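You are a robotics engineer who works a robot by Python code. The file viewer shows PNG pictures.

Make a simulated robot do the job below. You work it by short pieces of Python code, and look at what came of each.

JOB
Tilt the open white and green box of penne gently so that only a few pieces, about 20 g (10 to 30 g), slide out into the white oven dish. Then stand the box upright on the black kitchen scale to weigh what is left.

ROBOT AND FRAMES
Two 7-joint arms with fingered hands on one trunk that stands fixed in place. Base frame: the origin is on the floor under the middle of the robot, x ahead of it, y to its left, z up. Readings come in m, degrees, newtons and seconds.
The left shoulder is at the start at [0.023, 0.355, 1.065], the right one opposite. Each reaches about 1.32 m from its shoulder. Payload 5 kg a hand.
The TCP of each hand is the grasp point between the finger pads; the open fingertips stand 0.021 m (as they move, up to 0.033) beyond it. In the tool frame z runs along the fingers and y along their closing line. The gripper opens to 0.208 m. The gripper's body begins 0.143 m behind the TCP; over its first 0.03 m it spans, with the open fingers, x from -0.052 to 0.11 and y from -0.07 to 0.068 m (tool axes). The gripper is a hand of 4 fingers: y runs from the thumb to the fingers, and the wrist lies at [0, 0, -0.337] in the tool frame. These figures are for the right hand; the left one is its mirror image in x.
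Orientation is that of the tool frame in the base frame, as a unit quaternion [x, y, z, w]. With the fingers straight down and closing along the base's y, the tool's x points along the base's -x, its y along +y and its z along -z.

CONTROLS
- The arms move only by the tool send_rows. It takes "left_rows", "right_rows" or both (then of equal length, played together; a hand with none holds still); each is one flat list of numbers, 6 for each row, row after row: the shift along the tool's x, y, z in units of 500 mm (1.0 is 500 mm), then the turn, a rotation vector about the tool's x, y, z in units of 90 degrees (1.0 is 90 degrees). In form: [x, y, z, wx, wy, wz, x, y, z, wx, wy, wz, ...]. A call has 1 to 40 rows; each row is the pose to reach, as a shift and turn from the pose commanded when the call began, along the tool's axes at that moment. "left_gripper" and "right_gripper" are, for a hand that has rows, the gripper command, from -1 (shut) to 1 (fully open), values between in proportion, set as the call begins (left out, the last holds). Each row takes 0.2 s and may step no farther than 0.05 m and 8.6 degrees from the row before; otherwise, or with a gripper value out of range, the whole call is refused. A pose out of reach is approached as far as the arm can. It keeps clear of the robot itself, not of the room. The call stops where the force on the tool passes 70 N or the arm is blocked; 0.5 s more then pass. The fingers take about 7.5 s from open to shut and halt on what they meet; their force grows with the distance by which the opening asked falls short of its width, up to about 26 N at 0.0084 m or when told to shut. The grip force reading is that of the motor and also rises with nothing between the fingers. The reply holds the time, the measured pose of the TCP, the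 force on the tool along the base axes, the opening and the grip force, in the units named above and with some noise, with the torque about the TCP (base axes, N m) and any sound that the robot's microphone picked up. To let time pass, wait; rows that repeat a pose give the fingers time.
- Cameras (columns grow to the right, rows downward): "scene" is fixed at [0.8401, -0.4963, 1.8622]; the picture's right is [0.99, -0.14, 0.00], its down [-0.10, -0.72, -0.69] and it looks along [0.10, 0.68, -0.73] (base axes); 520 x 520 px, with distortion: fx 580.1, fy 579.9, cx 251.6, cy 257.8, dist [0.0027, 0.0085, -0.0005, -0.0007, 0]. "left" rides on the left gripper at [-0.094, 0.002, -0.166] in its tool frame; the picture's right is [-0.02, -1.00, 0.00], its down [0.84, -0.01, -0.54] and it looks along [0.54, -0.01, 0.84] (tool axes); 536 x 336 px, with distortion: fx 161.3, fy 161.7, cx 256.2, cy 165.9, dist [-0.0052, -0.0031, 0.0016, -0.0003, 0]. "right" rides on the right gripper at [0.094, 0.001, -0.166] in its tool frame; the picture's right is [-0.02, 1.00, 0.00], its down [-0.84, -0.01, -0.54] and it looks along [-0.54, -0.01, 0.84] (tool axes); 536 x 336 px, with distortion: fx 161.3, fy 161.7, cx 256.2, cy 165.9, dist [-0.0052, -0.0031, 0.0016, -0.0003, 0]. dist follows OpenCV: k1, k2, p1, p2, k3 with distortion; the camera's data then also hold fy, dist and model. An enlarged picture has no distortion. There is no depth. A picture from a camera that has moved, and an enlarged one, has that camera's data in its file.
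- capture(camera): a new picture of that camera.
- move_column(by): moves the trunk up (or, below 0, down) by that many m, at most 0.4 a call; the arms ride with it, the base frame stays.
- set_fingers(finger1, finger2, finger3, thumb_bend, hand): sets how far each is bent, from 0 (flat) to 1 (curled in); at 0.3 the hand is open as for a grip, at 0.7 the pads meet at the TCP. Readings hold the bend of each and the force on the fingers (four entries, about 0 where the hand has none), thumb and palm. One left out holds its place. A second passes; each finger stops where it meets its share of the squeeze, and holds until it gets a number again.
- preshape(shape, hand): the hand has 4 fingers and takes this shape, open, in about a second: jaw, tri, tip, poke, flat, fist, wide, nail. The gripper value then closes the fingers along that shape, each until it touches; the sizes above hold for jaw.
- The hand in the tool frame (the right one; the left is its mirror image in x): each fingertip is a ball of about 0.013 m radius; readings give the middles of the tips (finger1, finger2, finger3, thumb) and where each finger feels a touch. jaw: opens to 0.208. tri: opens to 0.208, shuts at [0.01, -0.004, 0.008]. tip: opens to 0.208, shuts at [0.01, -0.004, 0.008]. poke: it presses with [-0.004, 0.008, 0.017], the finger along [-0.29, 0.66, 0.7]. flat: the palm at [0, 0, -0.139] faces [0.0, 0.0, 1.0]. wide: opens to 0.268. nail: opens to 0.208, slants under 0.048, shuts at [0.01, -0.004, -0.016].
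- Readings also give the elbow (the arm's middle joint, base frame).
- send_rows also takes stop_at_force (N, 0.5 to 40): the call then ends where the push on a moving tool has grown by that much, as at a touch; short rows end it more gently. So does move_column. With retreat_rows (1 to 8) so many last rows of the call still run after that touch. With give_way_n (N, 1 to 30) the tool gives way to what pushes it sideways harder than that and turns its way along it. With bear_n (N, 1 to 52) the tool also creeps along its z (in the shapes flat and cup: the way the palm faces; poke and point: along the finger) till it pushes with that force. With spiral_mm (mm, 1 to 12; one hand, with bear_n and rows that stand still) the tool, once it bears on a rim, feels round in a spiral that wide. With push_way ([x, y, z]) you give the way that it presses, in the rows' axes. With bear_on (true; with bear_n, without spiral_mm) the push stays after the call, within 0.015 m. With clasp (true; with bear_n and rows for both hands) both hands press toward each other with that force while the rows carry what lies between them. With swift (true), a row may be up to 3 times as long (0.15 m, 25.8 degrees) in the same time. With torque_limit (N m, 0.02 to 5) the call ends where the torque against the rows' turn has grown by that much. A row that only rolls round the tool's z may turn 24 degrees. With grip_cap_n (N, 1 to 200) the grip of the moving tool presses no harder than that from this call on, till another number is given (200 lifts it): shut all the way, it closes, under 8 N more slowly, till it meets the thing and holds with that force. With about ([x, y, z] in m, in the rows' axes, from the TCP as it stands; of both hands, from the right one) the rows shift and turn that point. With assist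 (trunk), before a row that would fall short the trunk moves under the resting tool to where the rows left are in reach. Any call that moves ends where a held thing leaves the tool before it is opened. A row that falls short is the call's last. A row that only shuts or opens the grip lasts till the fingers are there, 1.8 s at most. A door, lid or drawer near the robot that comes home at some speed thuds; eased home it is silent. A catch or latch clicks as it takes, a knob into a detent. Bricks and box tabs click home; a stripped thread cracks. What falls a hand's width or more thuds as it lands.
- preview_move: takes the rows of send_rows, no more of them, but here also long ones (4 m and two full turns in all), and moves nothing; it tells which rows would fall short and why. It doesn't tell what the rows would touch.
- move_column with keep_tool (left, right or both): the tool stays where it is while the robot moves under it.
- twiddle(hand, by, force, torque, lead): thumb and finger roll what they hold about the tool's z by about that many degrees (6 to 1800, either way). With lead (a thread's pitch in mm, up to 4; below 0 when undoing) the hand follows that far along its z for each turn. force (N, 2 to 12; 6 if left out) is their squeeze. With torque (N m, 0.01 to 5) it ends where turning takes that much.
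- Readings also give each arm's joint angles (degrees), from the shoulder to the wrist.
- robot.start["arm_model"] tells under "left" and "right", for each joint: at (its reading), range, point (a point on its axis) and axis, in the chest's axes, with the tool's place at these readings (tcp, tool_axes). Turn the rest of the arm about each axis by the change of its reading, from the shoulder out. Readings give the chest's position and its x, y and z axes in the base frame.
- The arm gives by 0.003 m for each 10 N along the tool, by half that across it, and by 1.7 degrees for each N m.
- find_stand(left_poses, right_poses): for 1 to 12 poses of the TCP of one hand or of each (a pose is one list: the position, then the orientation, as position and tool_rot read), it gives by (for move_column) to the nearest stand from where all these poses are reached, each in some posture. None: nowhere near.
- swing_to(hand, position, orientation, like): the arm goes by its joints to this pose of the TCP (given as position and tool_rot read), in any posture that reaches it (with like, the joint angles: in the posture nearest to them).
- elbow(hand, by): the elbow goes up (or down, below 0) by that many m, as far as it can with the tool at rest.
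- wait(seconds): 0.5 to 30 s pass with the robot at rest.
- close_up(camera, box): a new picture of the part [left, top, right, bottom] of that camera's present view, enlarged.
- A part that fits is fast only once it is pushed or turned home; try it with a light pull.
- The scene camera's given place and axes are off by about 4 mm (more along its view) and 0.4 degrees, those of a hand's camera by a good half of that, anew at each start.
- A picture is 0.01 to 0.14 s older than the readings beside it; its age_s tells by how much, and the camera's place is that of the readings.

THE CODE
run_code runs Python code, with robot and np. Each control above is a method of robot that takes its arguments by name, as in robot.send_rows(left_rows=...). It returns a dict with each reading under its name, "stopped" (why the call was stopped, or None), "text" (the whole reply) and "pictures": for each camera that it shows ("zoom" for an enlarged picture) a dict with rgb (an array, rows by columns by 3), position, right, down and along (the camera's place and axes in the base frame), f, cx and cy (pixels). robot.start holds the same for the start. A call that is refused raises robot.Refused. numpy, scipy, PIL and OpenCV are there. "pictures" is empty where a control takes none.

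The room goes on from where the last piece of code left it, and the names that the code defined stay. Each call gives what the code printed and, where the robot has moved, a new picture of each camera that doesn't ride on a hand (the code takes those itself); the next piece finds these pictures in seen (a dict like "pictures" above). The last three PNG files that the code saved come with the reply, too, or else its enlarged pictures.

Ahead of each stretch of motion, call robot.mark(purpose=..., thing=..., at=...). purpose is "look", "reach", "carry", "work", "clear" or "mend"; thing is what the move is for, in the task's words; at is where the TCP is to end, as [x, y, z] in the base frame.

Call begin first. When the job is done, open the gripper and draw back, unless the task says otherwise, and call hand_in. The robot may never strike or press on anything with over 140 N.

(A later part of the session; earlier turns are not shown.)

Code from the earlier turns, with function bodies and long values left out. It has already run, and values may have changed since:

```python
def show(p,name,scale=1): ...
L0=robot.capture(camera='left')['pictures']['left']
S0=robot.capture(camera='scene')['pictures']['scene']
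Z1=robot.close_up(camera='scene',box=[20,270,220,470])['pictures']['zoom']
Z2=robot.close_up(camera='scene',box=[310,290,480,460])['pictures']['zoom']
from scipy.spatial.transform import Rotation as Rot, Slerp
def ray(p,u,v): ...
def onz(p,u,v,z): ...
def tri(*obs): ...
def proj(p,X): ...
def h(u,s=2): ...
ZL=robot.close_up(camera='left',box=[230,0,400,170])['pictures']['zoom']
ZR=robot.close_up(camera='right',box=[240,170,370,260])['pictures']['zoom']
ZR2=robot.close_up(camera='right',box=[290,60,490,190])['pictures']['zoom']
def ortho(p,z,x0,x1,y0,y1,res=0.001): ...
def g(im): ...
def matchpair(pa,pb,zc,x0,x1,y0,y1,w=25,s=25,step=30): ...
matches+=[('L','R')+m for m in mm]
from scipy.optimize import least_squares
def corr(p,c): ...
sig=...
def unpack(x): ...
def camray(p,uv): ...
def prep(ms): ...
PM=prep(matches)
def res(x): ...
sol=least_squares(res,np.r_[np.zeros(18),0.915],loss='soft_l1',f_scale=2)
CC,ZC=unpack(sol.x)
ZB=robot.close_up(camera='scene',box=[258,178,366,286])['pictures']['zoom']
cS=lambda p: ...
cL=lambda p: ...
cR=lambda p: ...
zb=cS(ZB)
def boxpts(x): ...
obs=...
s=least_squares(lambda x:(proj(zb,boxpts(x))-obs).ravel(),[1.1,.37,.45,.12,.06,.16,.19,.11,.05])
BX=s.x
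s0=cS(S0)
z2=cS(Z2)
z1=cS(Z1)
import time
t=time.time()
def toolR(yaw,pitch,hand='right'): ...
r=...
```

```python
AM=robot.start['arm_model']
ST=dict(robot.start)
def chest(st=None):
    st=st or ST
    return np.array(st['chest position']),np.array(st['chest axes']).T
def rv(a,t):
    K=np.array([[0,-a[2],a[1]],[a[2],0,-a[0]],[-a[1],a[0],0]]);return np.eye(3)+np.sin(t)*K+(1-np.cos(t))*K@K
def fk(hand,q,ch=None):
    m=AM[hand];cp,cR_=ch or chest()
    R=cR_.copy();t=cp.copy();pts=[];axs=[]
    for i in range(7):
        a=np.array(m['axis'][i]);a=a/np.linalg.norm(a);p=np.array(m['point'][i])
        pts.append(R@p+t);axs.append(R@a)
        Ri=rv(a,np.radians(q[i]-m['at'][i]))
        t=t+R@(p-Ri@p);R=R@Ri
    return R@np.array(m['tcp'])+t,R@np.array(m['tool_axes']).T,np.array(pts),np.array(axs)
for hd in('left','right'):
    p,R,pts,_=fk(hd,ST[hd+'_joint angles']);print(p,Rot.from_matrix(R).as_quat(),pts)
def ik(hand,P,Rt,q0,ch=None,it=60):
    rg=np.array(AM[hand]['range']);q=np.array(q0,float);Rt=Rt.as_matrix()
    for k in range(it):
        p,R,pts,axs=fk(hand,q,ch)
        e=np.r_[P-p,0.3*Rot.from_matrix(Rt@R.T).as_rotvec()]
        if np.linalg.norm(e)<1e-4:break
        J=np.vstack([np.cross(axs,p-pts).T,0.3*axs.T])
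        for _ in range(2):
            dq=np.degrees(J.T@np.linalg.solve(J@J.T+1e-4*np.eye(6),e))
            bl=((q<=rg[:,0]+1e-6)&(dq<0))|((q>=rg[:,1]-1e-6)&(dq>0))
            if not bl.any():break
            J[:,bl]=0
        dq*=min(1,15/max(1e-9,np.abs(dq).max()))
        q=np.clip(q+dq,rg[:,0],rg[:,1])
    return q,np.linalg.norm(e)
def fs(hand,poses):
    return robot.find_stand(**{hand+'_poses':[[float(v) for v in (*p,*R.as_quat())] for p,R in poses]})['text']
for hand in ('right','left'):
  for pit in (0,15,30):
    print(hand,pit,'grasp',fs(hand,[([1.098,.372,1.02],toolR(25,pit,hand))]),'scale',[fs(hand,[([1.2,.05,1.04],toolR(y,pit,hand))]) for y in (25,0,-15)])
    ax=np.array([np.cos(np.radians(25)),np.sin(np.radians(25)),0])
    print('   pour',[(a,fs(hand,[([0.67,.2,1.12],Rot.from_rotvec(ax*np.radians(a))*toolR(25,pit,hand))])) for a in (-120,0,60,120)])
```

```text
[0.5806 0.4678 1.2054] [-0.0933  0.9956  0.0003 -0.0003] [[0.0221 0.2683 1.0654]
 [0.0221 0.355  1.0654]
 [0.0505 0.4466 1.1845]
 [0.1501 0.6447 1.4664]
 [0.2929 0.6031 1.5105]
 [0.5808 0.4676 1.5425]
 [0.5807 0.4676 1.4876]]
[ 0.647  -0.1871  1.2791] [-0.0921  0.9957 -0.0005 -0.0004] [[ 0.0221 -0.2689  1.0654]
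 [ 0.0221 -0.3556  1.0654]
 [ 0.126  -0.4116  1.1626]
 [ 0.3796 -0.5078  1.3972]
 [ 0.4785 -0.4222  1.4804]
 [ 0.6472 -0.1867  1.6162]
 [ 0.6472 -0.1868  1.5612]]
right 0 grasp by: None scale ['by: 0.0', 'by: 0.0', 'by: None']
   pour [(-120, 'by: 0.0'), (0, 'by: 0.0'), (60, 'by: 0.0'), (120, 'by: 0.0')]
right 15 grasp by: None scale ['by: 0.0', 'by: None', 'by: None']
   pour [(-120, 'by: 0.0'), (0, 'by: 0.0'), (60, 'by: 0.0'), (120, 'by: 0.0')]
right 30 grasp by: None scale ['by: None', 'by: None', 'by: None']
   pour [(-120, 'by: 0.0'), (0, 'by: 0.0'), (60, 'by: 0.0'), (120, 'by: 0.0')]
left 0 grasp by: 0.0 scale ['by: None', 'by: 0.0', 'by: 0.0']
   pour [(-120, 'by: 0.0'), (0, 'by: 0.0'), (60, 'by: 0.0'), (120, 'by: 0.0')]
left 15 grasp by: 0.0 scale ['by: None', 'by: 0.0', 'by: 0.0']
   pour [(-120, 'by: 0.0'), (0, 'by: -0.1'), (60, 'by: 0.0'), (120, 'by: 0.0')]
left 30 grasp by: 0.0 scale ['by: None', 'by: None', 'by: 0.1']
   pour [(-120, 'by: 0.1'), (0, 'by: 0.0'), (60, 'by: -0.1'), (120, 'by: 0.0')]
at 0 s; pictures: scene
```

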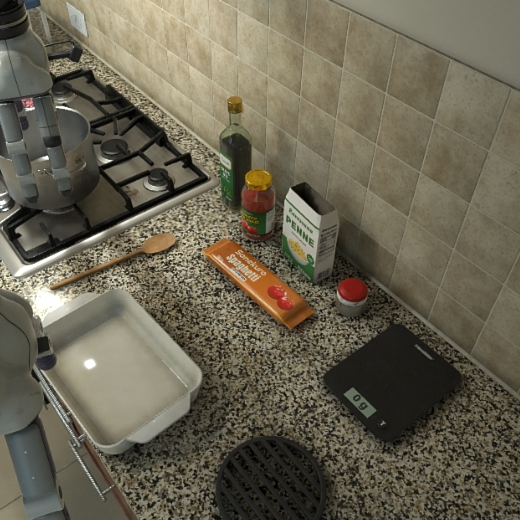

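```python
l0=cL(L0)
def circ(P):
    A=np.c_[2*P[:,0],2*P[:,1],np.ones(len(P))];b=(P[:,:2]**2).sum(1);s=np.linalg.lstsq(A,b,rcond=None)[0];return s[:2],np.sqrt(s[2]+s[:2]@s[:2])
for z in (1.08,1.11,1.14):
    a=np.array([onz(l0,h(u),h(v),z) for u,v in [(106,200),(130,128),(200,108),(290,135),(360,200),(388,270),(135,275)]])
    b=np.array([onz(s0,h(u),h(v),z) for u,v in [(120,212),(165,230),(181,258),(165,288),(130,307),(75,319),(15,315)]])
    print(z,circ(a),circ(b))
def pose(hand='left',st=None):
    st=st or ST
    return np.array(st[hand+'_position']),Rot.from_quat(st[hand+'_tool_rot'])
CMD={'left':pose('left'),'right':pose('right')}
def rows_for(path,hand='left',base=None):
    p0,R0_=base or CMD[hand];out=[]
    for p,R in path:
        out+=list(R0_.inv().apply(np.array(p)-p0)/0.5)+list((R0_.inv()*R).as_rotvec()/(np.pi/2))
    return [float(v) for v in out]
PIT=18
BC=np.array([1.0985,0.372,ZC])
Rg=toolR(25,PIT,'left');zg=Rg.apply([0,0,1])
GH=0.08
Pg=BC+[0,0,GH]-0.018*zg
def tiltR(yaw,a):
    ax=np.array([np.cos(np.radians(yaw)),np.sin(np.radians(yaw)),0]);return Rot.from_rotvec(ax*np.radians(a))*toolR(yaw,PIT,'left')
key=[(Pg-0.11*zg,Rg),(Pg,Rg),(Pg+[-.03,-.015,.09],Rg),(np.array([.68,.23,1.12]),tiltR(10,40)),(np.array([.66,.23,1.10]),tiltR(10,90)),(np.array([.66,.21,1.11]),tiltR(10,130)),(np.array([.68,.2,1.12]),tiltR(10,40)),(np.array([1.18,.05,1.07]),tiltR(0,0)),(np.array([1.18,.05,1.015]),tiltR(0,0))]
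r=robot.preview_move(left_rows=rows_for(key));print(r)
def interp(keys,start,dp=0.03,da=6):
    out=[];p0,Ra=start
    for p1,Rb in keys:
        n=int(max(1,np.ceil(np.linalg.norm(p1-p0)/dp),np.ceil(np.degrees((Ra.inv()*Rb).magnitude())/da)))
        sl=Slerp([0,1],Rot.concatenate([Ra,Rb]))
        out+=[(p0+(p1-p0)*k/n,sl(k/n)) for k in range(1,n+1)];p0,Ra=p1,Rb
    return out
q=np.array(ST['left_joint angles']);st=CMD['left']
for k in key:
    for p,R in interp([k],st): q,e=ik('left',p,R,q)
    st=k;pts=fk('left',q)[2];print(k[0],q.round(0),round(e,4),'elbow',pts[3],'wrist',pts[5])
```

```text
1.08 (array([0.515 , 0.7016]), np.float64(0.12460129159173032)) (array([0.524 , 0.7292]), np.float64(0.11278174023273554))
1.11 (array([0.5312, 0.6794]), np.float64(0.11173009654523922)) (array([0.5361, 0.6823]), np.float64(0.10847297484884014))
1.14 (array([0.5473, 0.6571]), np.float64(0.09885890149874203)) (array([0.5482, 0.6354]), np.float64(0.10416420946494444))
{'stopped': None, 'text': 'left hand would fall short: row 1, 2, 3, 4, 5, 6, 7, 8, 9 (row 1: joint 1, 2 at its end (1 is at the shoulder); short by 0.03 m and 5.0 degrees; another posture of the arm reaches the last pose; with assist the robot looks for a place from which the rows are in reach)\nleft fingertips at the last pose, as now bent (base frame): [[1.197, 0.168, 1.039], [1.179, 0.168, 0.984], [1.179, -0.066, 0.984], [1.197, -0.066, 1.039]]', 'left hand would fall short': 'row 1, 2, 3, 4, 5, 6, 7, 8, 9 (row 1: joint 1, 2 at its end (1 is at the shoulder); short by 0.03 m and 5.0 degrees; another posture of the arm reaches the last pose; with assist the robot looks for a place from which the rows are in reach)', 'left fingertips at the last pose, as now bent (base frame)': [[1.197, 0.168, 1.039], [1.179, 0.168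, 0.984], [1.179, -0.066, 0.984], [1.197, -0.066, 1.039]], 'pictures': {}}
[0.9882 0.3206 1.0337] [ -66.  147.   68.  101. -145.   81.   11.] 0.0196 elbow [0.4376 0.6036 1.2284] wrist [0.6849 0.211  1.1423]
[1.083  0.3648 0.9997] [ -66.  147.   61.   90. -146.   66.   10.] 0.041 elbow [0.4383 0.6053 1.2243] wrist [0.7615 0.2795 1.1142]
[1.053  0.3498 1.0897] [ -66.  147.   71.   91. -144.   74.    2.] 0.0248 elbow [0.4372 0.603  1.2303] wrist [0.7433 0.2456 1.1948]
[0.68 0.23 1.12] [ -62.  147.   85.  136. -136.  115.  -23.] 0.0195 elbow [0.4212 0.6015 1.2679] wrist [0.3738 0.1361 1.2055]
[0.66 0.23 1.1 ] [ -57.  147.   71.  142. -147.  115.  -64.] 0.0698 elbow [0.4053 0.6031 1.2948] wrist [0.3574 0.1606 1.1379]
[0.66 0.21 1.11] [ -60.  147.   65.  143. -164.  115. -107.] 0.0831 elbow [0.4175 0.6042 1.2718] wrist [0.3587 0.1737 1.0876]
[0.68 0.2  1.12] [ -66.  147.   89.  136. -138.  115.  -26.] 0.0391 elbow [0.4323 0.6014 1.2445] wrist [0.3713 0.1348 1.2081]
[1.18 0.05 1.07] [ -66.  147.   66.   90. -152.   33.    2.] 0.2587 elbow [0.4378 0.604  1.2273] wrist [0.7584 0.265  1.1567]
[1.18  0.05  1.015] [ -66.  147.   63.   92. -156.   33.   10.] 0.1913 elbow [0.4381 0.6048 1.2254] wrist [0.7508 0.2658 1.1252]
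at 0 s; pictures: scene
```

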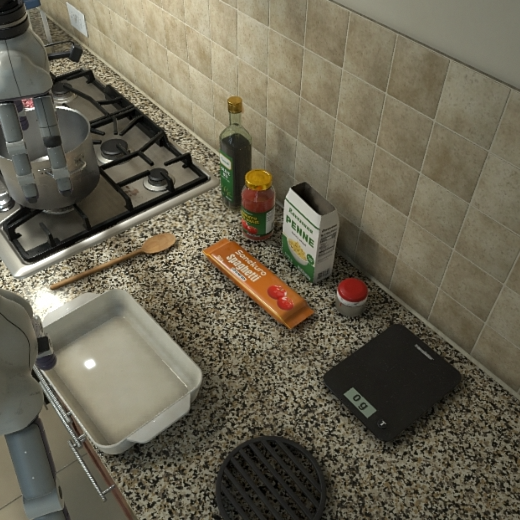

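```python
rng=np.random.default_rng(0)
def sols(hand,P,R,n=60,ch=None):
    rg=np.array(AM[hand]['range']);out=[]
    for i in range(n):
        q,e=ik(hand,np.array(P),R,rng.uniform(rg[:,0],rg[:,1]),ch,it=80)
        if e<5e-4: out.append(q)
    return out
def margin(hand,q):
    rg=np.array(AM[hand]['range']);return np.minimum(q-rg[:,0],rg[:,1]-q).min()
for pit in (0,8,15,22):
  for yaw in (25,28):
    R=toolR(yaw,pit,'right');P=BC+[0,0,0.09]-0.02*R.apply([0,0,1])
    ss=sols('right',P,R,30);ss.sort(key=lambda q:-margin('right',q))
    print('right',pit,yaw,len(ss),fs('right',[(P,R)]))
    for q in ss[:3]: print('    ',q.round(0),fk('right',q)[2][3])
ss=sols('left',Pg,Rg,60);ss.sort(key=lambda q:q[0])
for q in ss: print('L   ',q.round(0),fk('left',q)[2][3])
```

```text
right 0 25 10 by: None
     [  95.  -21. -113.   38.    3.  -33. -158.] [ 0.4866 -0.1436  1.0852]
     [ 78. -20. -70.  38. -17. -31. 170.] [ 0.4801 -0.1465  0.9781]
     [ 76. -21. -63.  38. -21. -30. 164.] [ 0.473  -0.1391  0.9611]
right 0 28 14 by: None
     [  91.  -18. -102.   40.   -4.  -30. -164.] [ 0.4967 -0.1664  1.0607]
     [ 77. -19. -67.  40. -16. -27. 165.] [ 0.4827 -0.1575  0.9668]
     [ 75. -20. -60.  40. 162.  26. -21.] [ 0.476  -0.1501  0.9523]
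right 8 25 16 by: None
     [ 88. -19. -84.  38.  10. -33. 164.] [ 0.4897 -0.1509  1.0425]
     [  95.  -20. -102.   38. -160.   31.   -3.] [ 0.4886 -0.1485  1.0893]
     [  94.  -20. -100.   38. -161.   32.   -4.] [ 0.4893 -0.1494  1.0839]
right 8 28 12 by: None
     [  97.  -18. -107.   39. -159.   27.    0.] [ 0.4929 -0.1604  1.1021]
     [ 91. -18. -92.  39.  15. -29. 168.] [ 0.4968 -0.1666  1.0623]
     [  94.  -18. -100.   39. -161.   28.   -5.] [ 0.4955 -0.1643  1.0852]
right 15 25 9 by: None
     [  93.  -21.  -91.   33. -147.   33.  -26.] [ 0.4826 -0.1351  1.0856]
     [ 96. -22. -99.  33.  39. -32. 158.] [ 0.4808 -0.1337  1.1036]
     [  89.  -22.  -77.   33. -157.   36.  -34.] [ 0.4815 -0.132   1.056 ]
right 15 28 11 by: None
     [ 92. -20. -86.  35.  33. -32. 148.] [ 0.4899 -0.1502  1.0758]
     [  96.  -20.  -99.   35. -139.   29.  -24.] [ 0.4877 -0.1488  1.105 ]
     [  88.  -20.  -75.   35. -154.   33.  -39.] [ 0.4881 -0.1464  1.0513]
right 22 25 0 by: None
right 22 28 0 by: None
L    [ 53. -12.   0.  83. -38. -68. 110.] [0.4395 0.2474 0.7911]
L    [ 53. -15.   3.  83. -40. -67. 107.] [0.4359 0.2265 0.7946]
L    [ 53. -17.   6.  83. 138.  65. -74.] [0.4332 0.211  0.7984]
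L    [ 54.  -3. -10.  83. -31. -74. 118.] [0.451  0.3178 0.7903]
L    [ 54. -21.  11.  83. 135.  62. -78.] [0.427  0.1766 0.81  ]
L    [ 54. -21.  11.  83. 135.  62. -78.] [0.427  0.1765 0.81  ]
L    [ 54. -22.  12.  83. 134.  61. -79.] [0.4264 0.173  0.8115]
L    [ 54. -22.  13.  83. -46. -61. 101.] [0.4255 0.1685 0.8133]
L    [ 54. -23.  13.  83. -46. -61. 100.] [0.4251 0.1666 0.8142]
L    [ 58.   9. -27.  83. 161.  80. -49.] [0.4661 0.4193 0.8209]
L    [ 59.  11. -29.  83. -17. -81. 133.] [0.4681 0.4343 0.8291]
L    [ 59.  11. -30.  83. 163.  81. -46.] [0.4685 0.4369 0.8307]
L    [ 60.  12. -30.  83. 164.  81. -46.] [0.4689 0.4403 0.8328]
L    [ 70.  23. -51.  83.  -2. -83. 150.] [0.4789 0.5261 0.9133]
L    [ 74.  26. -59.  83.   3. -83. 155.] [0.4806 0.5474 0.948 ]
L    [ 77.  27. -64.  83.   7. -83. 159.] [0.4812 0.559  0.9726]
L    [  89.   30.  -83.   83. -163.   80.   -9.] [0.4806 0.5802 1.0567]
L    [  97.   30.  -95.   83. -157.   78.   -3.] [0.4781 0.5812 1.1094]
L    [  99.   30.  -98.   83. -155.   77.   -1.] [0.4772 0.5797 1.1241]
L    [ 106.   29. -109.   83. -149.   74.    5.] [0.4731 0.5697 1.1729]
L    [ 107.   28. -112.   83. -148.   73.    7.] [0.4718 0.5657 1.1855]
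L    [ 109.   28. -114.   83.   33.  -72. -172.] [0.4706 0.562  1.196 ]
L    [ 109.   28. -114.   83.   33.  -72. -172.] [0.4706 0.562  1.196 ]
L    [ 109.   28. -114.   83.   33.  -72. -172.] [0.4706 0.562  1.196 ]
L    [ 109.   28. -114.   83.   33.  -72. -172.] [0.4706 0.5619 1.196 ]
L    [ 116.   24. -125.   83. -141.   68.   15.] [0.464  0.5366 1.2465]
L    [ 126.   14. -145.   83.   49.  -58. -153.] [0.4477 0.4615 1.3274]
L    [ 127.   13. -147.   83.   50.  -57. -153.] [0.4462 0.454  1.3327]
L    [ 127.   13. -147.   83. -130.   57.   28.] [0.4461 0.4534 1.333 ]
L    [ 127.   13. -147.   83.   50.  -57. -152.] [0.4461 0.4536 1.333 ]
at 0 s; pictures: scene
```

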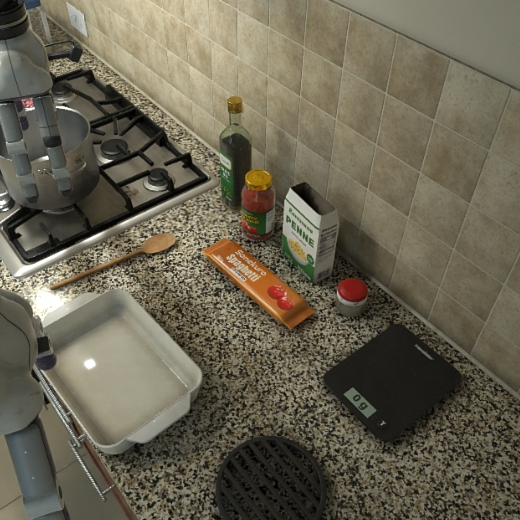

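```python
def ikel(hand,P,R,q0,ch,swv):
    # IK with elbow swivel angle (deg from straight up, + = outward)
    rg=np.array(AM[hand]['range']);Rt=R.as_matrix()
    def f(q):
        p,Rm,pts,_=fk(hand,q,ch)
        return np.r_[p-P,0.3*Rot.from_matrix(Rt@Rm.T).as_rotvec(),0.0003*(swivel(pts)-swv)]
    s=least_squares(f,np.clip(q0,rg[:,0]+.1,rg[:,1]-.1),bounds=(rg[:,0],rg[:,1]));return s.x,np.linalg.norm(s.fun[:6])
def swivel(pts):
    u=pts[5]-pts[1];u/=np.linalg.norm(u);up=np.array([0,0,1.])-u*u[2];up/=np.linalg.norm(up);out=np.cross(up,u);e=pts[3]-pts[1]
    return np.degrees(np.arctan2(e@out,e@up))
cp,cRm=chest()
for dz in (0,0.15):
    ch=(cp+[0,0,dz],cRm);q=np.array([116,24,-125,83,-141,68,15.]);print(dz)
    for P,R in key:
        q,e=ikel('left',P,R,q,ch,55);pts=fk('left',q,ch)[2];print(P,q.round(0),round(e,4),'elbow',pts[3],'wrist',pts[5])
print('pan',onz(l0,h(40),h(300),0.97))
print(proj(l0,np.array([[0.1,0.8,1.02],[0.25,0.88,1.0],[0.02,0.87,1.0]]))*2)
# lamps by reflection
def refl(p,u,v,z):
    P=onz(p,u,v,z);d=ray(p,u,v)[1]*[1,1,-1];return [P+d*(H-z)/d[2] for H in (1.6,2.0,2.4)]
print(refl(s0,h(180),h(727),.92),refl(s0,h(88),h(602),.914),refl(l0,h(470),h(268),.92),refl(l0,h(488),h(320),.914),sep='\n')
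show(robot.close_up(camera='left',box=[0,90,230,300])['pictures']['zoom'],'a',2)
show(robot.close_up(camera='right',box=[380,0,536,336])['pictures']['zoom'],'b',2)
show(robot.close_up(camera='scene',box=[0,0,180,180])['pictures']['zoom'],'c',2)
```

```text
0
[0.9882 0.3206 1.0337] [ 123.   25. -126.   98. -137.   77.   20.] 0.0 elbow [0.4353 0.5418 1.3009] wrist [0.6976 0.185  1.1379]
[1.083  0.3648 0.9997] [ 117.   23. -128.   83. -140.   67.   16.] 0.0 elbow [0.4625 0.5301 1.2564] wrist [0.7924 0.2292 1.1039]
[1.053  0.3498 1.0897] [ 124.   24. -126.   87. -134.   69.   11.] 0.0 elbow [0.4346 0.5337 1.3083] wrist [0.7624 0.2142 1.1939]
[0.68 0.23 1.12] [ 134.   25. -112.  134. -125.  106.   -9.] 0.0 elbow [0.3751 0.543  1.3833] wrist [0.3759 0.1083 1.1998]
[0.66 0.23 1.1 ] [ 138.   10. -125.  135. -126.  115.  -39.] 0.0004 elbow [0.3826 0.4165 1.4222] wrist [0.3624 0.0719 1.1004]
[0.66 0.21 1.11] [ 142.   -1. -135.  136. -129.  115.  -65.] 0.0009 elbow [0.3593 0.3203 1.4477] wrist [0.3581 0.0759 1.044 ]
[0.68 0.2  1.12] [ 133.   22. -109.  132. -124.  108.   -9.] 0.0 elbow [0.3913 0.5138 1.3808] wrist [0.3759 0.0783 1.1998]
[1.18 0.05 1.07] [ 112.    3. -120.   57. -130.   44.   -4.] 0.0 elbow [0.5036 0.3537 1.2362] wrist [0.8594 0.0499 1.1742]
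[1.18  0.05  1.015] [ 110.    4. -122.   58. -135.   44.    1.] 0.0 elbow [0.5118 0.3556 1.2112] wrist [0.8594 0.0499 1.1192]
0.15
[0.9882 0.3206 1.0337] [ 112.   23. -129.   98. -147.   79.   29.] 0.0 elbow [0.4762 0.5312 1.3697] wrist [0.6976 0.185  1.1379]
[1.083  0.3648 0.9997] [ 106.   22. -129.   82. -150.   68.   25.] 0.0 elbow [0.4932 0.5213 1.3226] wrist [0.7924 0.2292 1.1039]
[1.053  0.3498 1.0897] [ 114.   24. -128.   89. -144.   71.   22.] 0.0 elbow [0.4705 0.5322 1.3844] wrist [0.7624 0.2142 1.1939]
[0.68 0.23 1.12] [ 123.   20. -121.  137. -136.  111.    4.] 0.0 elbow [0.4489 0.4965 1.458 ] wrist [0.3759 0.1083 1.1998]
[0.66 0.23 1.1 ] [ 128.   -3. -137.  133. -126.  115.  -19.] 0.0006 elbow [0.4417 0.3058 1.5027] wrist [0.3625 0.0717 1.1007]
[0.66 0.21 1.11] [ 131.  -17. -147.  132. -124.  115.  -45.] 0.002 elbow [0.411  0.1866 1.5008] wrist [0.3581 0.0746 1.0454]
[0.68 0.2  1.12] [ 122.   16. -119.  134. -134.  112.    4.] 0.0 elbow [0.4592 0.4659 1.4557] wrist [0.3759 0.0783 1.1998]
[1.18 0.05 1.07] [ 104.    3. -124.   58. -144.   44.    9.] 0.0 elbow [0.5238 0.3518 1.3119] wrist [0.8594 0.0499 1.1742]
[1.18  0.05  1.015] [ 100.    2. -125.   57. -148.   43.   13.] 0.0 elbow [0.5289 0.3459 1.2799] wrist [0.8594 0.0499 1.1192]
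pan [0.3407 1.1055 0.97  ]
[[272.7399 463.0061]
 [207.2629 385.2264]
 [249.1551 474.6165]]
[array([0.4765, 0.6453, 1.6   ]), array([0.3867, 0.9268, 2.    ]), array([0.297 , 1.2083, 2.4   ])]
[array([0.2962, 0.9518, 1.6   ]), array([0.1631, 1.3061, 2.    ]), array([0.03  , 1.6604, 2.4   ])]
[array([0.2038, 0.5545, 1.6   ]), array([0.0384, 0.5787, 2.    ]), array([-0.127 ,  0.6029,  2.4   ])]
[array([-0.0102,  0.4539,  1.6   ]), array([-0.2489,  0.4426,  2.    ]), array([-0.4875,  0.4313,  2.4   ])]
at 0 s; pictures: a.png, b.png, c.png
```

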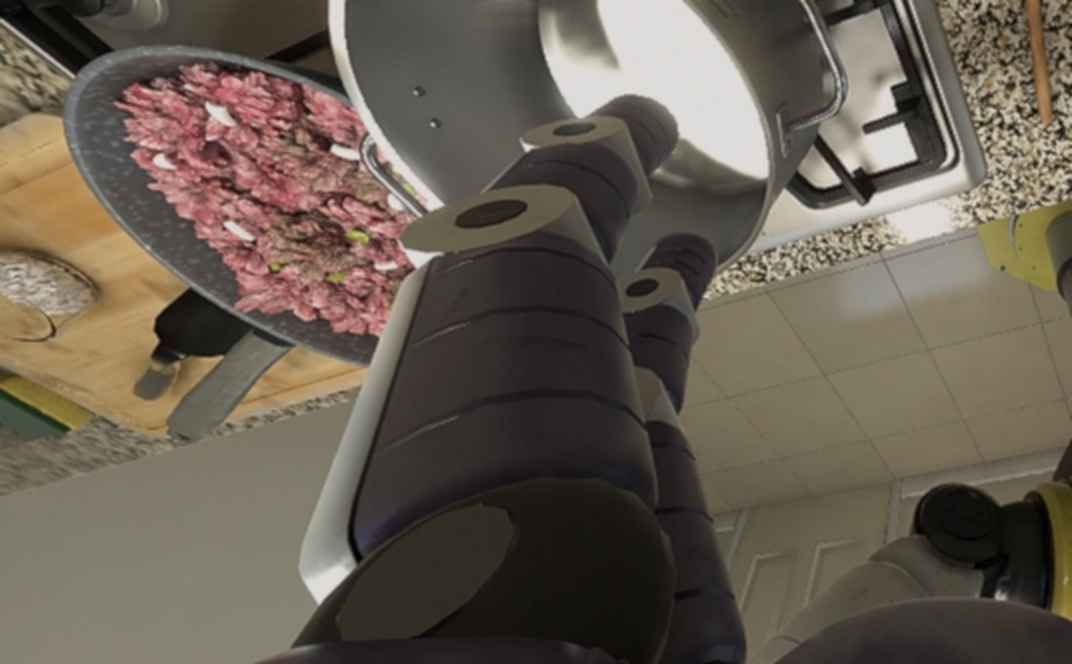

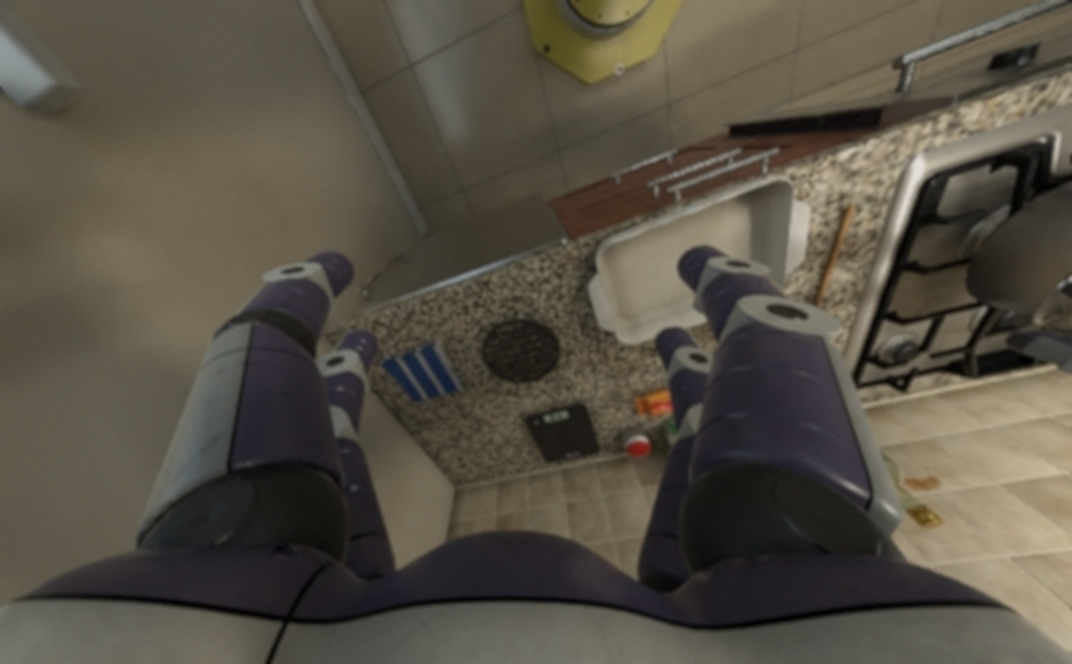

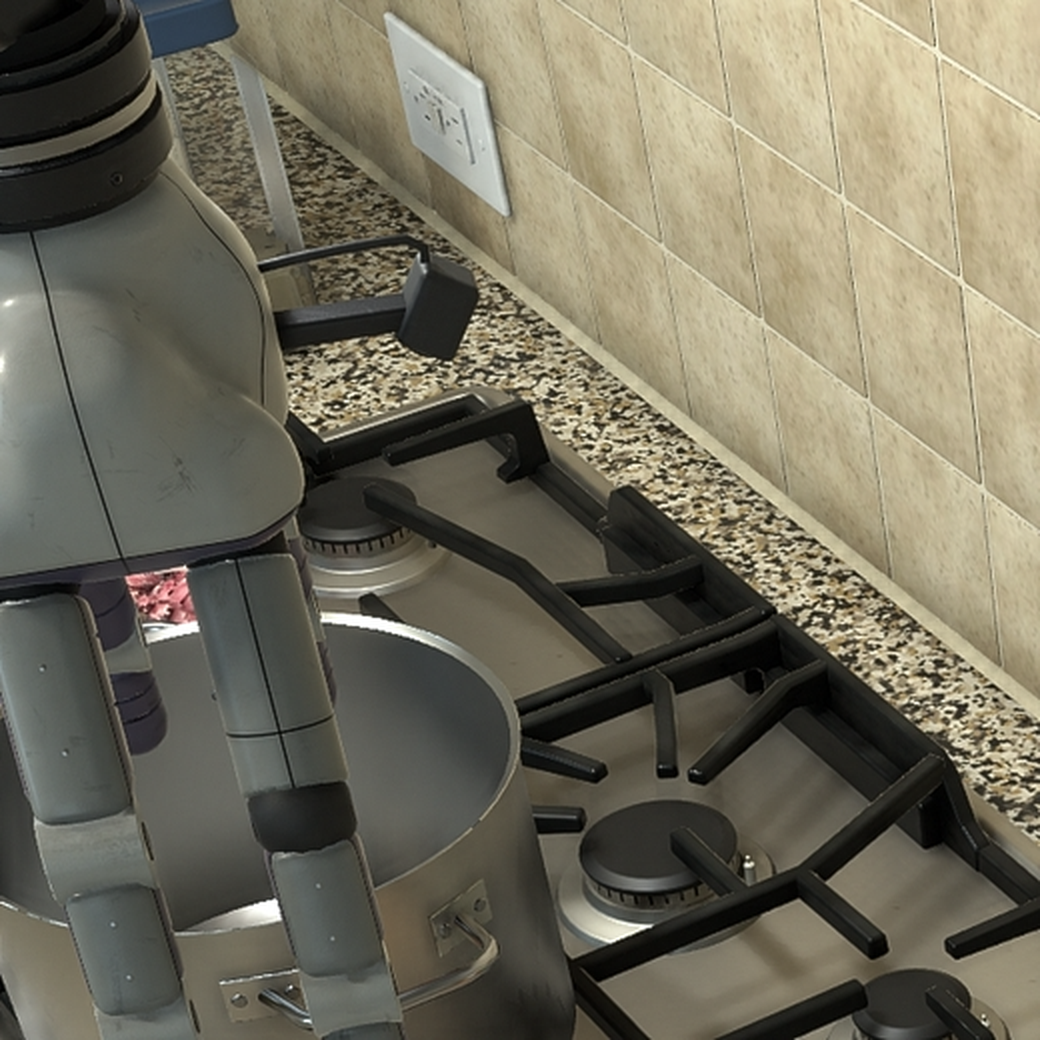

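```python
from scipy.optimize import minimize
PIT=15;GH=0.088
Rg=toolR(25,PIT,'left');zg=Rg.apply([0,0,1]);Pg=BC+[0,0,GH]-0.018*zg
Ppre=Pg-0.17*zg+[0,0,0.08];Rpre=toolR(20,25,'left')
qpre,e=ikel('left',Ppre,Rpre,np.array([123,25,-126,98,-137,77,20.]),None,50);print(Ppre,qpre,e)
q0=np.array(ST['left_joint angles'])
def potd(P):
    r=np.maximum(0,np.linalg.norm(P[:,:2]-[0.535,0.68],axis=1)-0.15);return np.hypot(r,np.maximum(0,P[:,2]-1.115))
def body(q,hand='left'):
    p,R,pts,_=fk(hand,q)
    hp=np.array([[x,y,z] for x in(-.056,.056) for y in(-.13,.13) for z in(0.02,-.08)])@R.T+p
    arm=np.vstack([np.linspace(pts[3],pts[5],6),np.linspace(pts[5],p-0.12*R[:,2],3)])
    return p,R,pts,min(potd(hp).min(),potd(arm).min()-0.07),min(hp[:,2].min(),arm[:,2].min()-.07)
def cost(qw,pr=False):
    c=0
    for a,b in((q0,qw),(qw,qpre)):
        B=[body(a+(b-a)*t) for t in np.linspace(0,1,9)]
        P=np.array([x[0] for x in B]);c+=np.linalg.norm(np.diff(P,axis=0),axis=1).sum()
        c+=0.15*sum(Rot.from_matrix(B[i][1].T@B[i+1][1]).magnitude() for i in range(8))
        c+=sum(20*max(0,0.09-x[3])**2*10+200*max(0,1.06-x[4])**2 for x in B[1:])
        c+=200*(np.maximum(0,min(P[0,2],P[-1,2])-0.02-P[:,2])**2).sum()
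        c+=0.002*np.linalg.norm(b-a)
        if pr:
            for x in B: print(x[0],'z',x[1][:,2].round(2),'x',x[1][:,0].round(2),'el',x[2][3].round(2),'wr',x[2][5].round(2),round(x[3],3),round(x[4],3))
            print()
    return c
rg=np.array(AM['left']['range'])
s=minimize(cost,[50,90,-45,130,-90,100,-20],bounds=list(zip(rg[:,0]+8,rg[:,1]-8)),method='SLSQP',options=dict(eps=0.05,maxiter=200,ftol=1e-7))
print(s.x,s.fun);cost(s.x,True);QW=s.x
```

```text
[0.9339 0.2953 1.1308] [ 137.7018   25.3242 -128.4294  101.4621 -119.3871   69.2631   10.7291] 8.83081267439211e-13
[103.8952  84.6085 -20.5155 123.9857 -70.2701 107.     -29.8755] 2.264430386739385
[0.5806 0.4678 1.2054] z [-0.  0. -1.] x [-0.98 -0.19  0.  ] el [0.15 0.64 1.47] wr [0.58 0.47 1.54] 0.07 1.185
[0.5185 0.551  1.2554] z [ 0.14 -0.01 -0.99] x [-0.94 -0.3  -0.13] el [0.05 0.7  1.44] wr [0.47 0.55 1.59] 0.107 1.222
[0.4584 0.613  1.276 ] z [ 0.26 -0.04 -0.97] x [-0.89 -0.39 -0.22] el [-0.03  0.75  1.39] wr [0.37 0.63 1.6 ] 0.114 1.227
[0.4125 0.6524 1.276 ] z [ 0.37 -0.07 -0.93] x [-0.84 -0.45 -0.3 ] el [-0.08  0.79  1.32] wr [0.29 0.68 1.59] 0.12 1.211
[0.3862 0.6695 1.2675] z [ 0.47 -0.11 -0.87] x [-0.8  -0.47 -0.37] el [-0.1   0.82  1.24] wr [0.23 0.71 1.56] 0.119 1.17
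[0.378  0.6657 1.2629] z [ 0.57 -0.14 -0.81] x [-0.76 -0.46 -0.45] el [-0.08  0.84  1.17] wr [0.19 0.71 1.54] 0.106 1.101
[0.381  0.6438 1.2708] z [ 0.66 -0.17 -0.73] x [-0.72 -0.43 -0.54] el [-0.04  0.86  1.12] wr [0.16 0.7  1.52] 0.088 1.052
[0.3857 0.6071 1.295 ] z [ 0.74 -0.18 -0.65] x [-0.66 -0.38 -0.65] el [0.01 0.86 1.1 ] wr [0.14 0.67 1.51] 0.088 1.032
[0.3829 0.5596 1.3339] z [ 0.83 -0.17 -0.54] x [-0.56 -0.3  -0.77] el [0.07 0.86 1.11] wr [0.1  0.62 1.52] 0.122 1.043

[0.3829 0.5596 1.3339] z [ 0.83 -0.17 -0.54] x [-0.56 -0.3  -0.77] el [0.07 0.86 1.11] wr [0.1  0.62 1.52] 0.122 1.043
[0.4772 0.5141 1.3303] z [ 0.79 -0.22 -0.57] x [-0.61 -0.36 -0.71] el [0.14 0.85 1.13] wr [0.21 0.59 1.52] 0.11 1.065
[0.566  0.4568 1.3149] z [ 0.76 -0.23 -0.61] x [-0.64 -0.39 -0.66] el [0.2  0.82 1.16] wr [0.31 0.53 1.52] 0.093 1.093
[0.6461 0.395  1.2873] z [ 0.74 -0.2  -0.64] x [-0.66 -0.41 -0.63] el [0.25 0.79 1.2 ] wr [0.4  0.46 1.5 ] 0.09 1.127
[0.7168 0.3379 1.2496] z [ 0.74 -0.13 -0.66] x [-0.65 -0.41 -0.64] el [0.3  0.75 1.24] wr [0.47 0.38 1.47] 0.086 1.15
[0.7791 0.2943 1.2067] z [ 0.75 -0.04 -0.66] x [-0.62 -0.39 -0.68] el [0.33 0.71 1.28] wr [0.53 0.31 1.43] 0.101 1.115
[0.8351 0.2712 1.1662] z [ 0.78  0.08 -0.63] x [-0.57 -0.34 -0.75] el [0.35 0.66 1.32] wr [0.57 0.24 1.38] 0.135 1.083
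[0.8866 0.2719 1.1376] z [ 0.81  0.2  -0.55] x [-0.49 -0.26 -0.83] el [0.36 0.6  1.36] wr [0.61 0.2  1.32] 0.17 1.065
[0.9339 0.2953 1.1308] z [ 0.85  0.31 -0.42] x [-0.4  -0.14 -0.91] el [0.36 0.55 1.4 ] wr [0.65 0.19 1.27] 0.196 1.072
at 0 s; pictures: none, as the robot has not moved
```

```python
def dev(a,b):
    P=np.array([fk('left',a+(b-a)*t)[0] for t in np.linspace(0,1,11)]);d=P[-1]-P[0];t=np.clip((P-P[0])@d/(d@d),0,1)
    return np.linalg.norm(P-P[0]-np.outer(t,d),axis=1).max(),np.linalg.norm(P-np.linspace(P[0],P[-1],11),axis=1).max()
bd=list(zip(rg[:,0]+8,rg[:,1]-8));bd[1]=(0,74)
s=minimize(lambda q:cost(q)+300*max(0,dev(q0,q)[0]-.15)**2+300*max(0,dev(q,qpre)[0]-.15)**2,np.r_[QW[0],72,QW[2:]],bounds=bd,method='SLSQP',options=dict(eps=0.05,maxiter=300,ftol=1e-8))
print(s.x,s.fun,dev(q0,s.x),dev(s.x,qpre));cost(s.x,True);QW=s.x
```

```text
[108.6328  74.     -10.7269 136.     -55.8001 107.      -6.4669] 2.489614948836276 (np.float64(0.15692913482618598), np.float64(0.16741028786730966)) (np.float64(0.14119403185695958), np.float64(0.1443459001516163))
[0.5806 0.4678 1.2054] z [-0.  0. -1.] x [-0.98 -0.19  0.  ] el [0.15 0.64 1.47] wr [0.58 0.47 1.54] 0.07 1.185
[0.5069 0.5324 1.2536] z [ 0.13 -0.05 -0.99] x [-0.94 -0.32 -0.11] el [0.04 0.71 1.44] wr [0.46 0.55 1.59] 0.101 1.216
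[0.4398 0.5722 1.2711] z [ 0.25 -0.12 -0.96] x [-0.89 -0.41 -0.18] el [-0.03  0.76  1.37] wr [0.35 0.61 1.59] 0.106 1.214
[0.3893 0.5875 1.2698] z [ 0.37 -0.19 -0.91] x [-0.85 -0.46 -0.24] el [-0.08  0.8   1.29] wr [0.27 0.65 1.58] 0.107 1.195
[0.357  0.5802 1.2626] z [ 0.46 -0.26 -0.85] x [-0.82 -0.48 -0.31] el [-0.08  0.84  1.21] wr [0.2  0.67 1.55] 0.093 1.137
[0.3383 0.5539 1.2596] z [ 0.55 -0.31 -0.78] x [-0.8  -0.46 -0.39] el [-0.04  0.86  1.14] wr [0.15 0.66 1.52] 0.089 1.071
[0.3253 0.5132 1.2656] z [ 0.63 -0.34 -0.7 ] x [-0.77 -0.41 -0.49] el [0.02 0.86 1.1 ] wr [0.11 0.63 1.5 ] 0.099 1.034
[0.3104 0.4633 1.2796] z [ 0.71 -0.35 -0.61] x [-0.71 -0.35 -0.62] el [0.09 0.86 1.11] wr [0.07 0.58 1.49] 0.13 1.036
[0.2892 0.4096 1.2973] z [ 0.79 -0.34 -0.51] x [-0.6  -0.27 -0.75] el [0.15 0.84 1.15] wr [0.02 0.52 1.47] 0.171 1.075

[0.2892 0.4096 1.2973] z [ 0.79 -0.34 -0.51] x [-0.6  -0.27 -0.75] el [0.15 0.84 1.15] wr [0.02 0.52 1.47] 0.171 1.075
[0.3663 0.3638 1.3195] z [ 0.74 -0.39 -0.55] x [-0.67 -0.31 -0.68] el [0.2  0.82 1.17] wr [0.12 0.5  1.5 ] 0.149 1.102
[0.4505 0.3126 1.3227] z [ 0.7  -0.4  -0.59] x [-0.71 -0.34 -0.62] el [0.25 0.79 1.2 ] wr [0.21 0.45 1.52] 0.112 1.132
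[0.5381 0.2621 1.3051] z [ 0.69 -0.36 -0.63] x [-0.72 -0.38 -0.58] el [0.29 0.76 1.23] wr [0.31 0.38 1.52] 0.094 1.164
[0.6257 0.2212 1.2689] z [ 0.7  -0.27 -0.66] x [-0.71 -0.4  -0.58] el [0.32 0.72 1.27] wr [0.39 0.31 1.49] 0.099 1.162
[0.7109 0.1993 1.2211] z [ 0.73 -0.15 -0.67] x [-0.66 -0.4  -0.63] el [0.34 0.68 1.3 ] wr [0.47 0.25 1.45] 0.121 1.121
[0.792  0.2037 1.173 ] z [ 0.77  0.   -0.64] x [-0.59 -0.37 -0.71] el [0.35 0.64 1.33] wr [0.53 0.2  1.39] 0.151 1.083
[0.8673 0.2367 1.1385] z [ 0.81  0.16 -0.56] x [-0.5  -0.29 -0.82] el [0.36 0.59 1.36] wr [0.59 0.18 1.33] 0.18 1.062
[0.9339 0.2953 1.1308] z [ 0.85  0.31 -0.42] x [-0.4  -0.14 -0.91] el [0.36 0.55 1.4 ] wr [0.65 0.19 1.27] 0.196 1.072
at 0 s; pictures: none, as the robot has not moved
```

```python
QW=np.array([103.9,84.,-20.5,124.5,-70.3,106.,-29.9])
print(dev(q0,QW),dev(QW,qpre))
def fl(v): return [float(x) for x in v]
def upd(r,pr=True):
    global ST
    ST.update({k:v for k,v in r.items() if k!='pictures'})
    if pr: print('stopped:',r['stopped'],'|',' | '.join(l for l in r['text'].split('\n') if not l.startswith('right_')))
    return r
pw,Rw,_,_=fk('left',QW)
robot.mark(purpose='reach',thing='box of penne',at=fl(Pg))
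r=upd(robot.swing_to(hand='left',position=fl(pw),orientation=fl(Rot.from_matrix(Rw).as_quat()),like=fl(QW)))
```

```text
(np.float64(0.13663089254918329), np.float64(0.18397738136969935)) (np.float64(0.07691137079380056), np.float64(0.11383254834232967))
Traceback (most recent call last):
  File "code14", line 12, in <module>
    r=upd(robot.swing_to(hand='left',position=fl(pw),orientation=fl(Rot.from_matrix(Rw).as_quat()),like=fl(QW)))
          ~~~~~~~~~~~~~~^^^^^^^^^^^^^^^^^^^^^^^^^^^^^^^^^^^^^^^^^^^^^^^^^^^^^^^^^^^^^^^^^^^^^^^^^^^^^^^^^^^^^^^
Refused: it found no way there; nothing moved
at 0 s; pictures: scene
```

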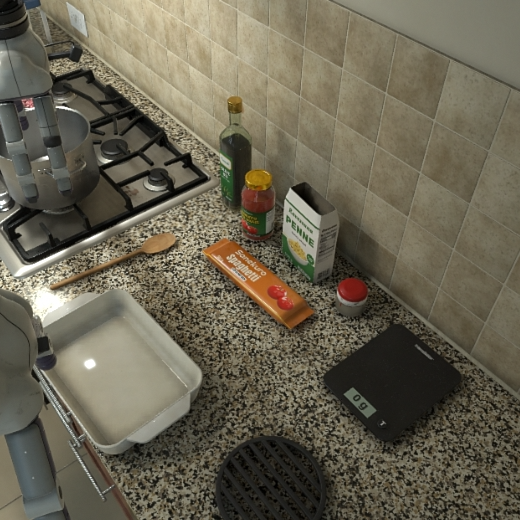

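```python
print(fs('left',[(pw,Rot.from_matrix(Rw))]))
path=[]
for a,b in((q0,QW),(QW,qpre)):
    for t in np.linspace(0,1,16)[1:]:
        p,R,_,_=fk('left',a+(b-a)*t);path.append((p,Rot.from_matrix(R)))
print(robot.preview_move(left_rows=rows_for(path[:15]))['text'])
print(robot.preview_move(left_rows=rows_for(path+[(Pg,Rg)]))['text'])
for sgn in (1,-1):
  for pit,yaw in ((10,28),(10,34)):
    Rr=toolR(yaw,pit,'right');zr=Rr.apply([0,0,1]);Pr=BC+[0,0,0.1]-0.02*zr
    Rm=toolR(25,50,'right')*Rot.from_euler('z',sgn*90,degrees=True)
    print(sgn,pit,yaw,robot.preview_move(right_rows=rows_for([(np.array([.85,.05,1.2]),Rm),(Pr-0.12*zr,Rr),(Pr,Rr)],'right'))['text'].split('\n')[0])
```

```text
by: 0.0
every row is in reach
left fingertips at the last pose, as now bent (base frame): [[0.409, 0.666, 1.315], [0.376, 0.65, 1.269], [0.379, 0.43, 1.349], [0.411, 0.446, 1.394]]
left hand would fall short: row 31 (row 31: joint 1, 2 at its end (1 is at the shoulder); short by 0.144 m and 8.0 degrees; another posture of the arm reaches the last pose; with assist the robot looks for a place from which the rows are in reach)
left fingertips at the last pose, as now bent (base frame): [[1.048, 0.478, 1.032], [1.034, 0.472, 0.976], [1.133, 0.259, 0.976], [1.147, 0.266, 1.032]]
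1 10 28 right hand would fall short: row 2, 3 (row 2: the arm would meet the robot's body; short by 0.034 m and 27.0 degrees; no clear posture reaches the last pose from here; with assist the robot looks for a place from which the rows are in reach)
1 10 34 right hand would fall short: row 2, 3 (row 2: the arm would meet the robot's body; short by 0.212 m and 174.0 degrees; another posture of the arm reaches the last pose; with assist the robot looks for a place from which the rows are in reach)
-1 10 28 right hand would fall short: row 3 (row 3: the arm would meet the robot's body; short by 0.017 m and 0.0 degrees; no clear posture reaches the last pose from here; with assist the robot looks for a place from which the rows are in reach)
-1 10 34 every row is in reach
at 0 s; pictures: scene
```

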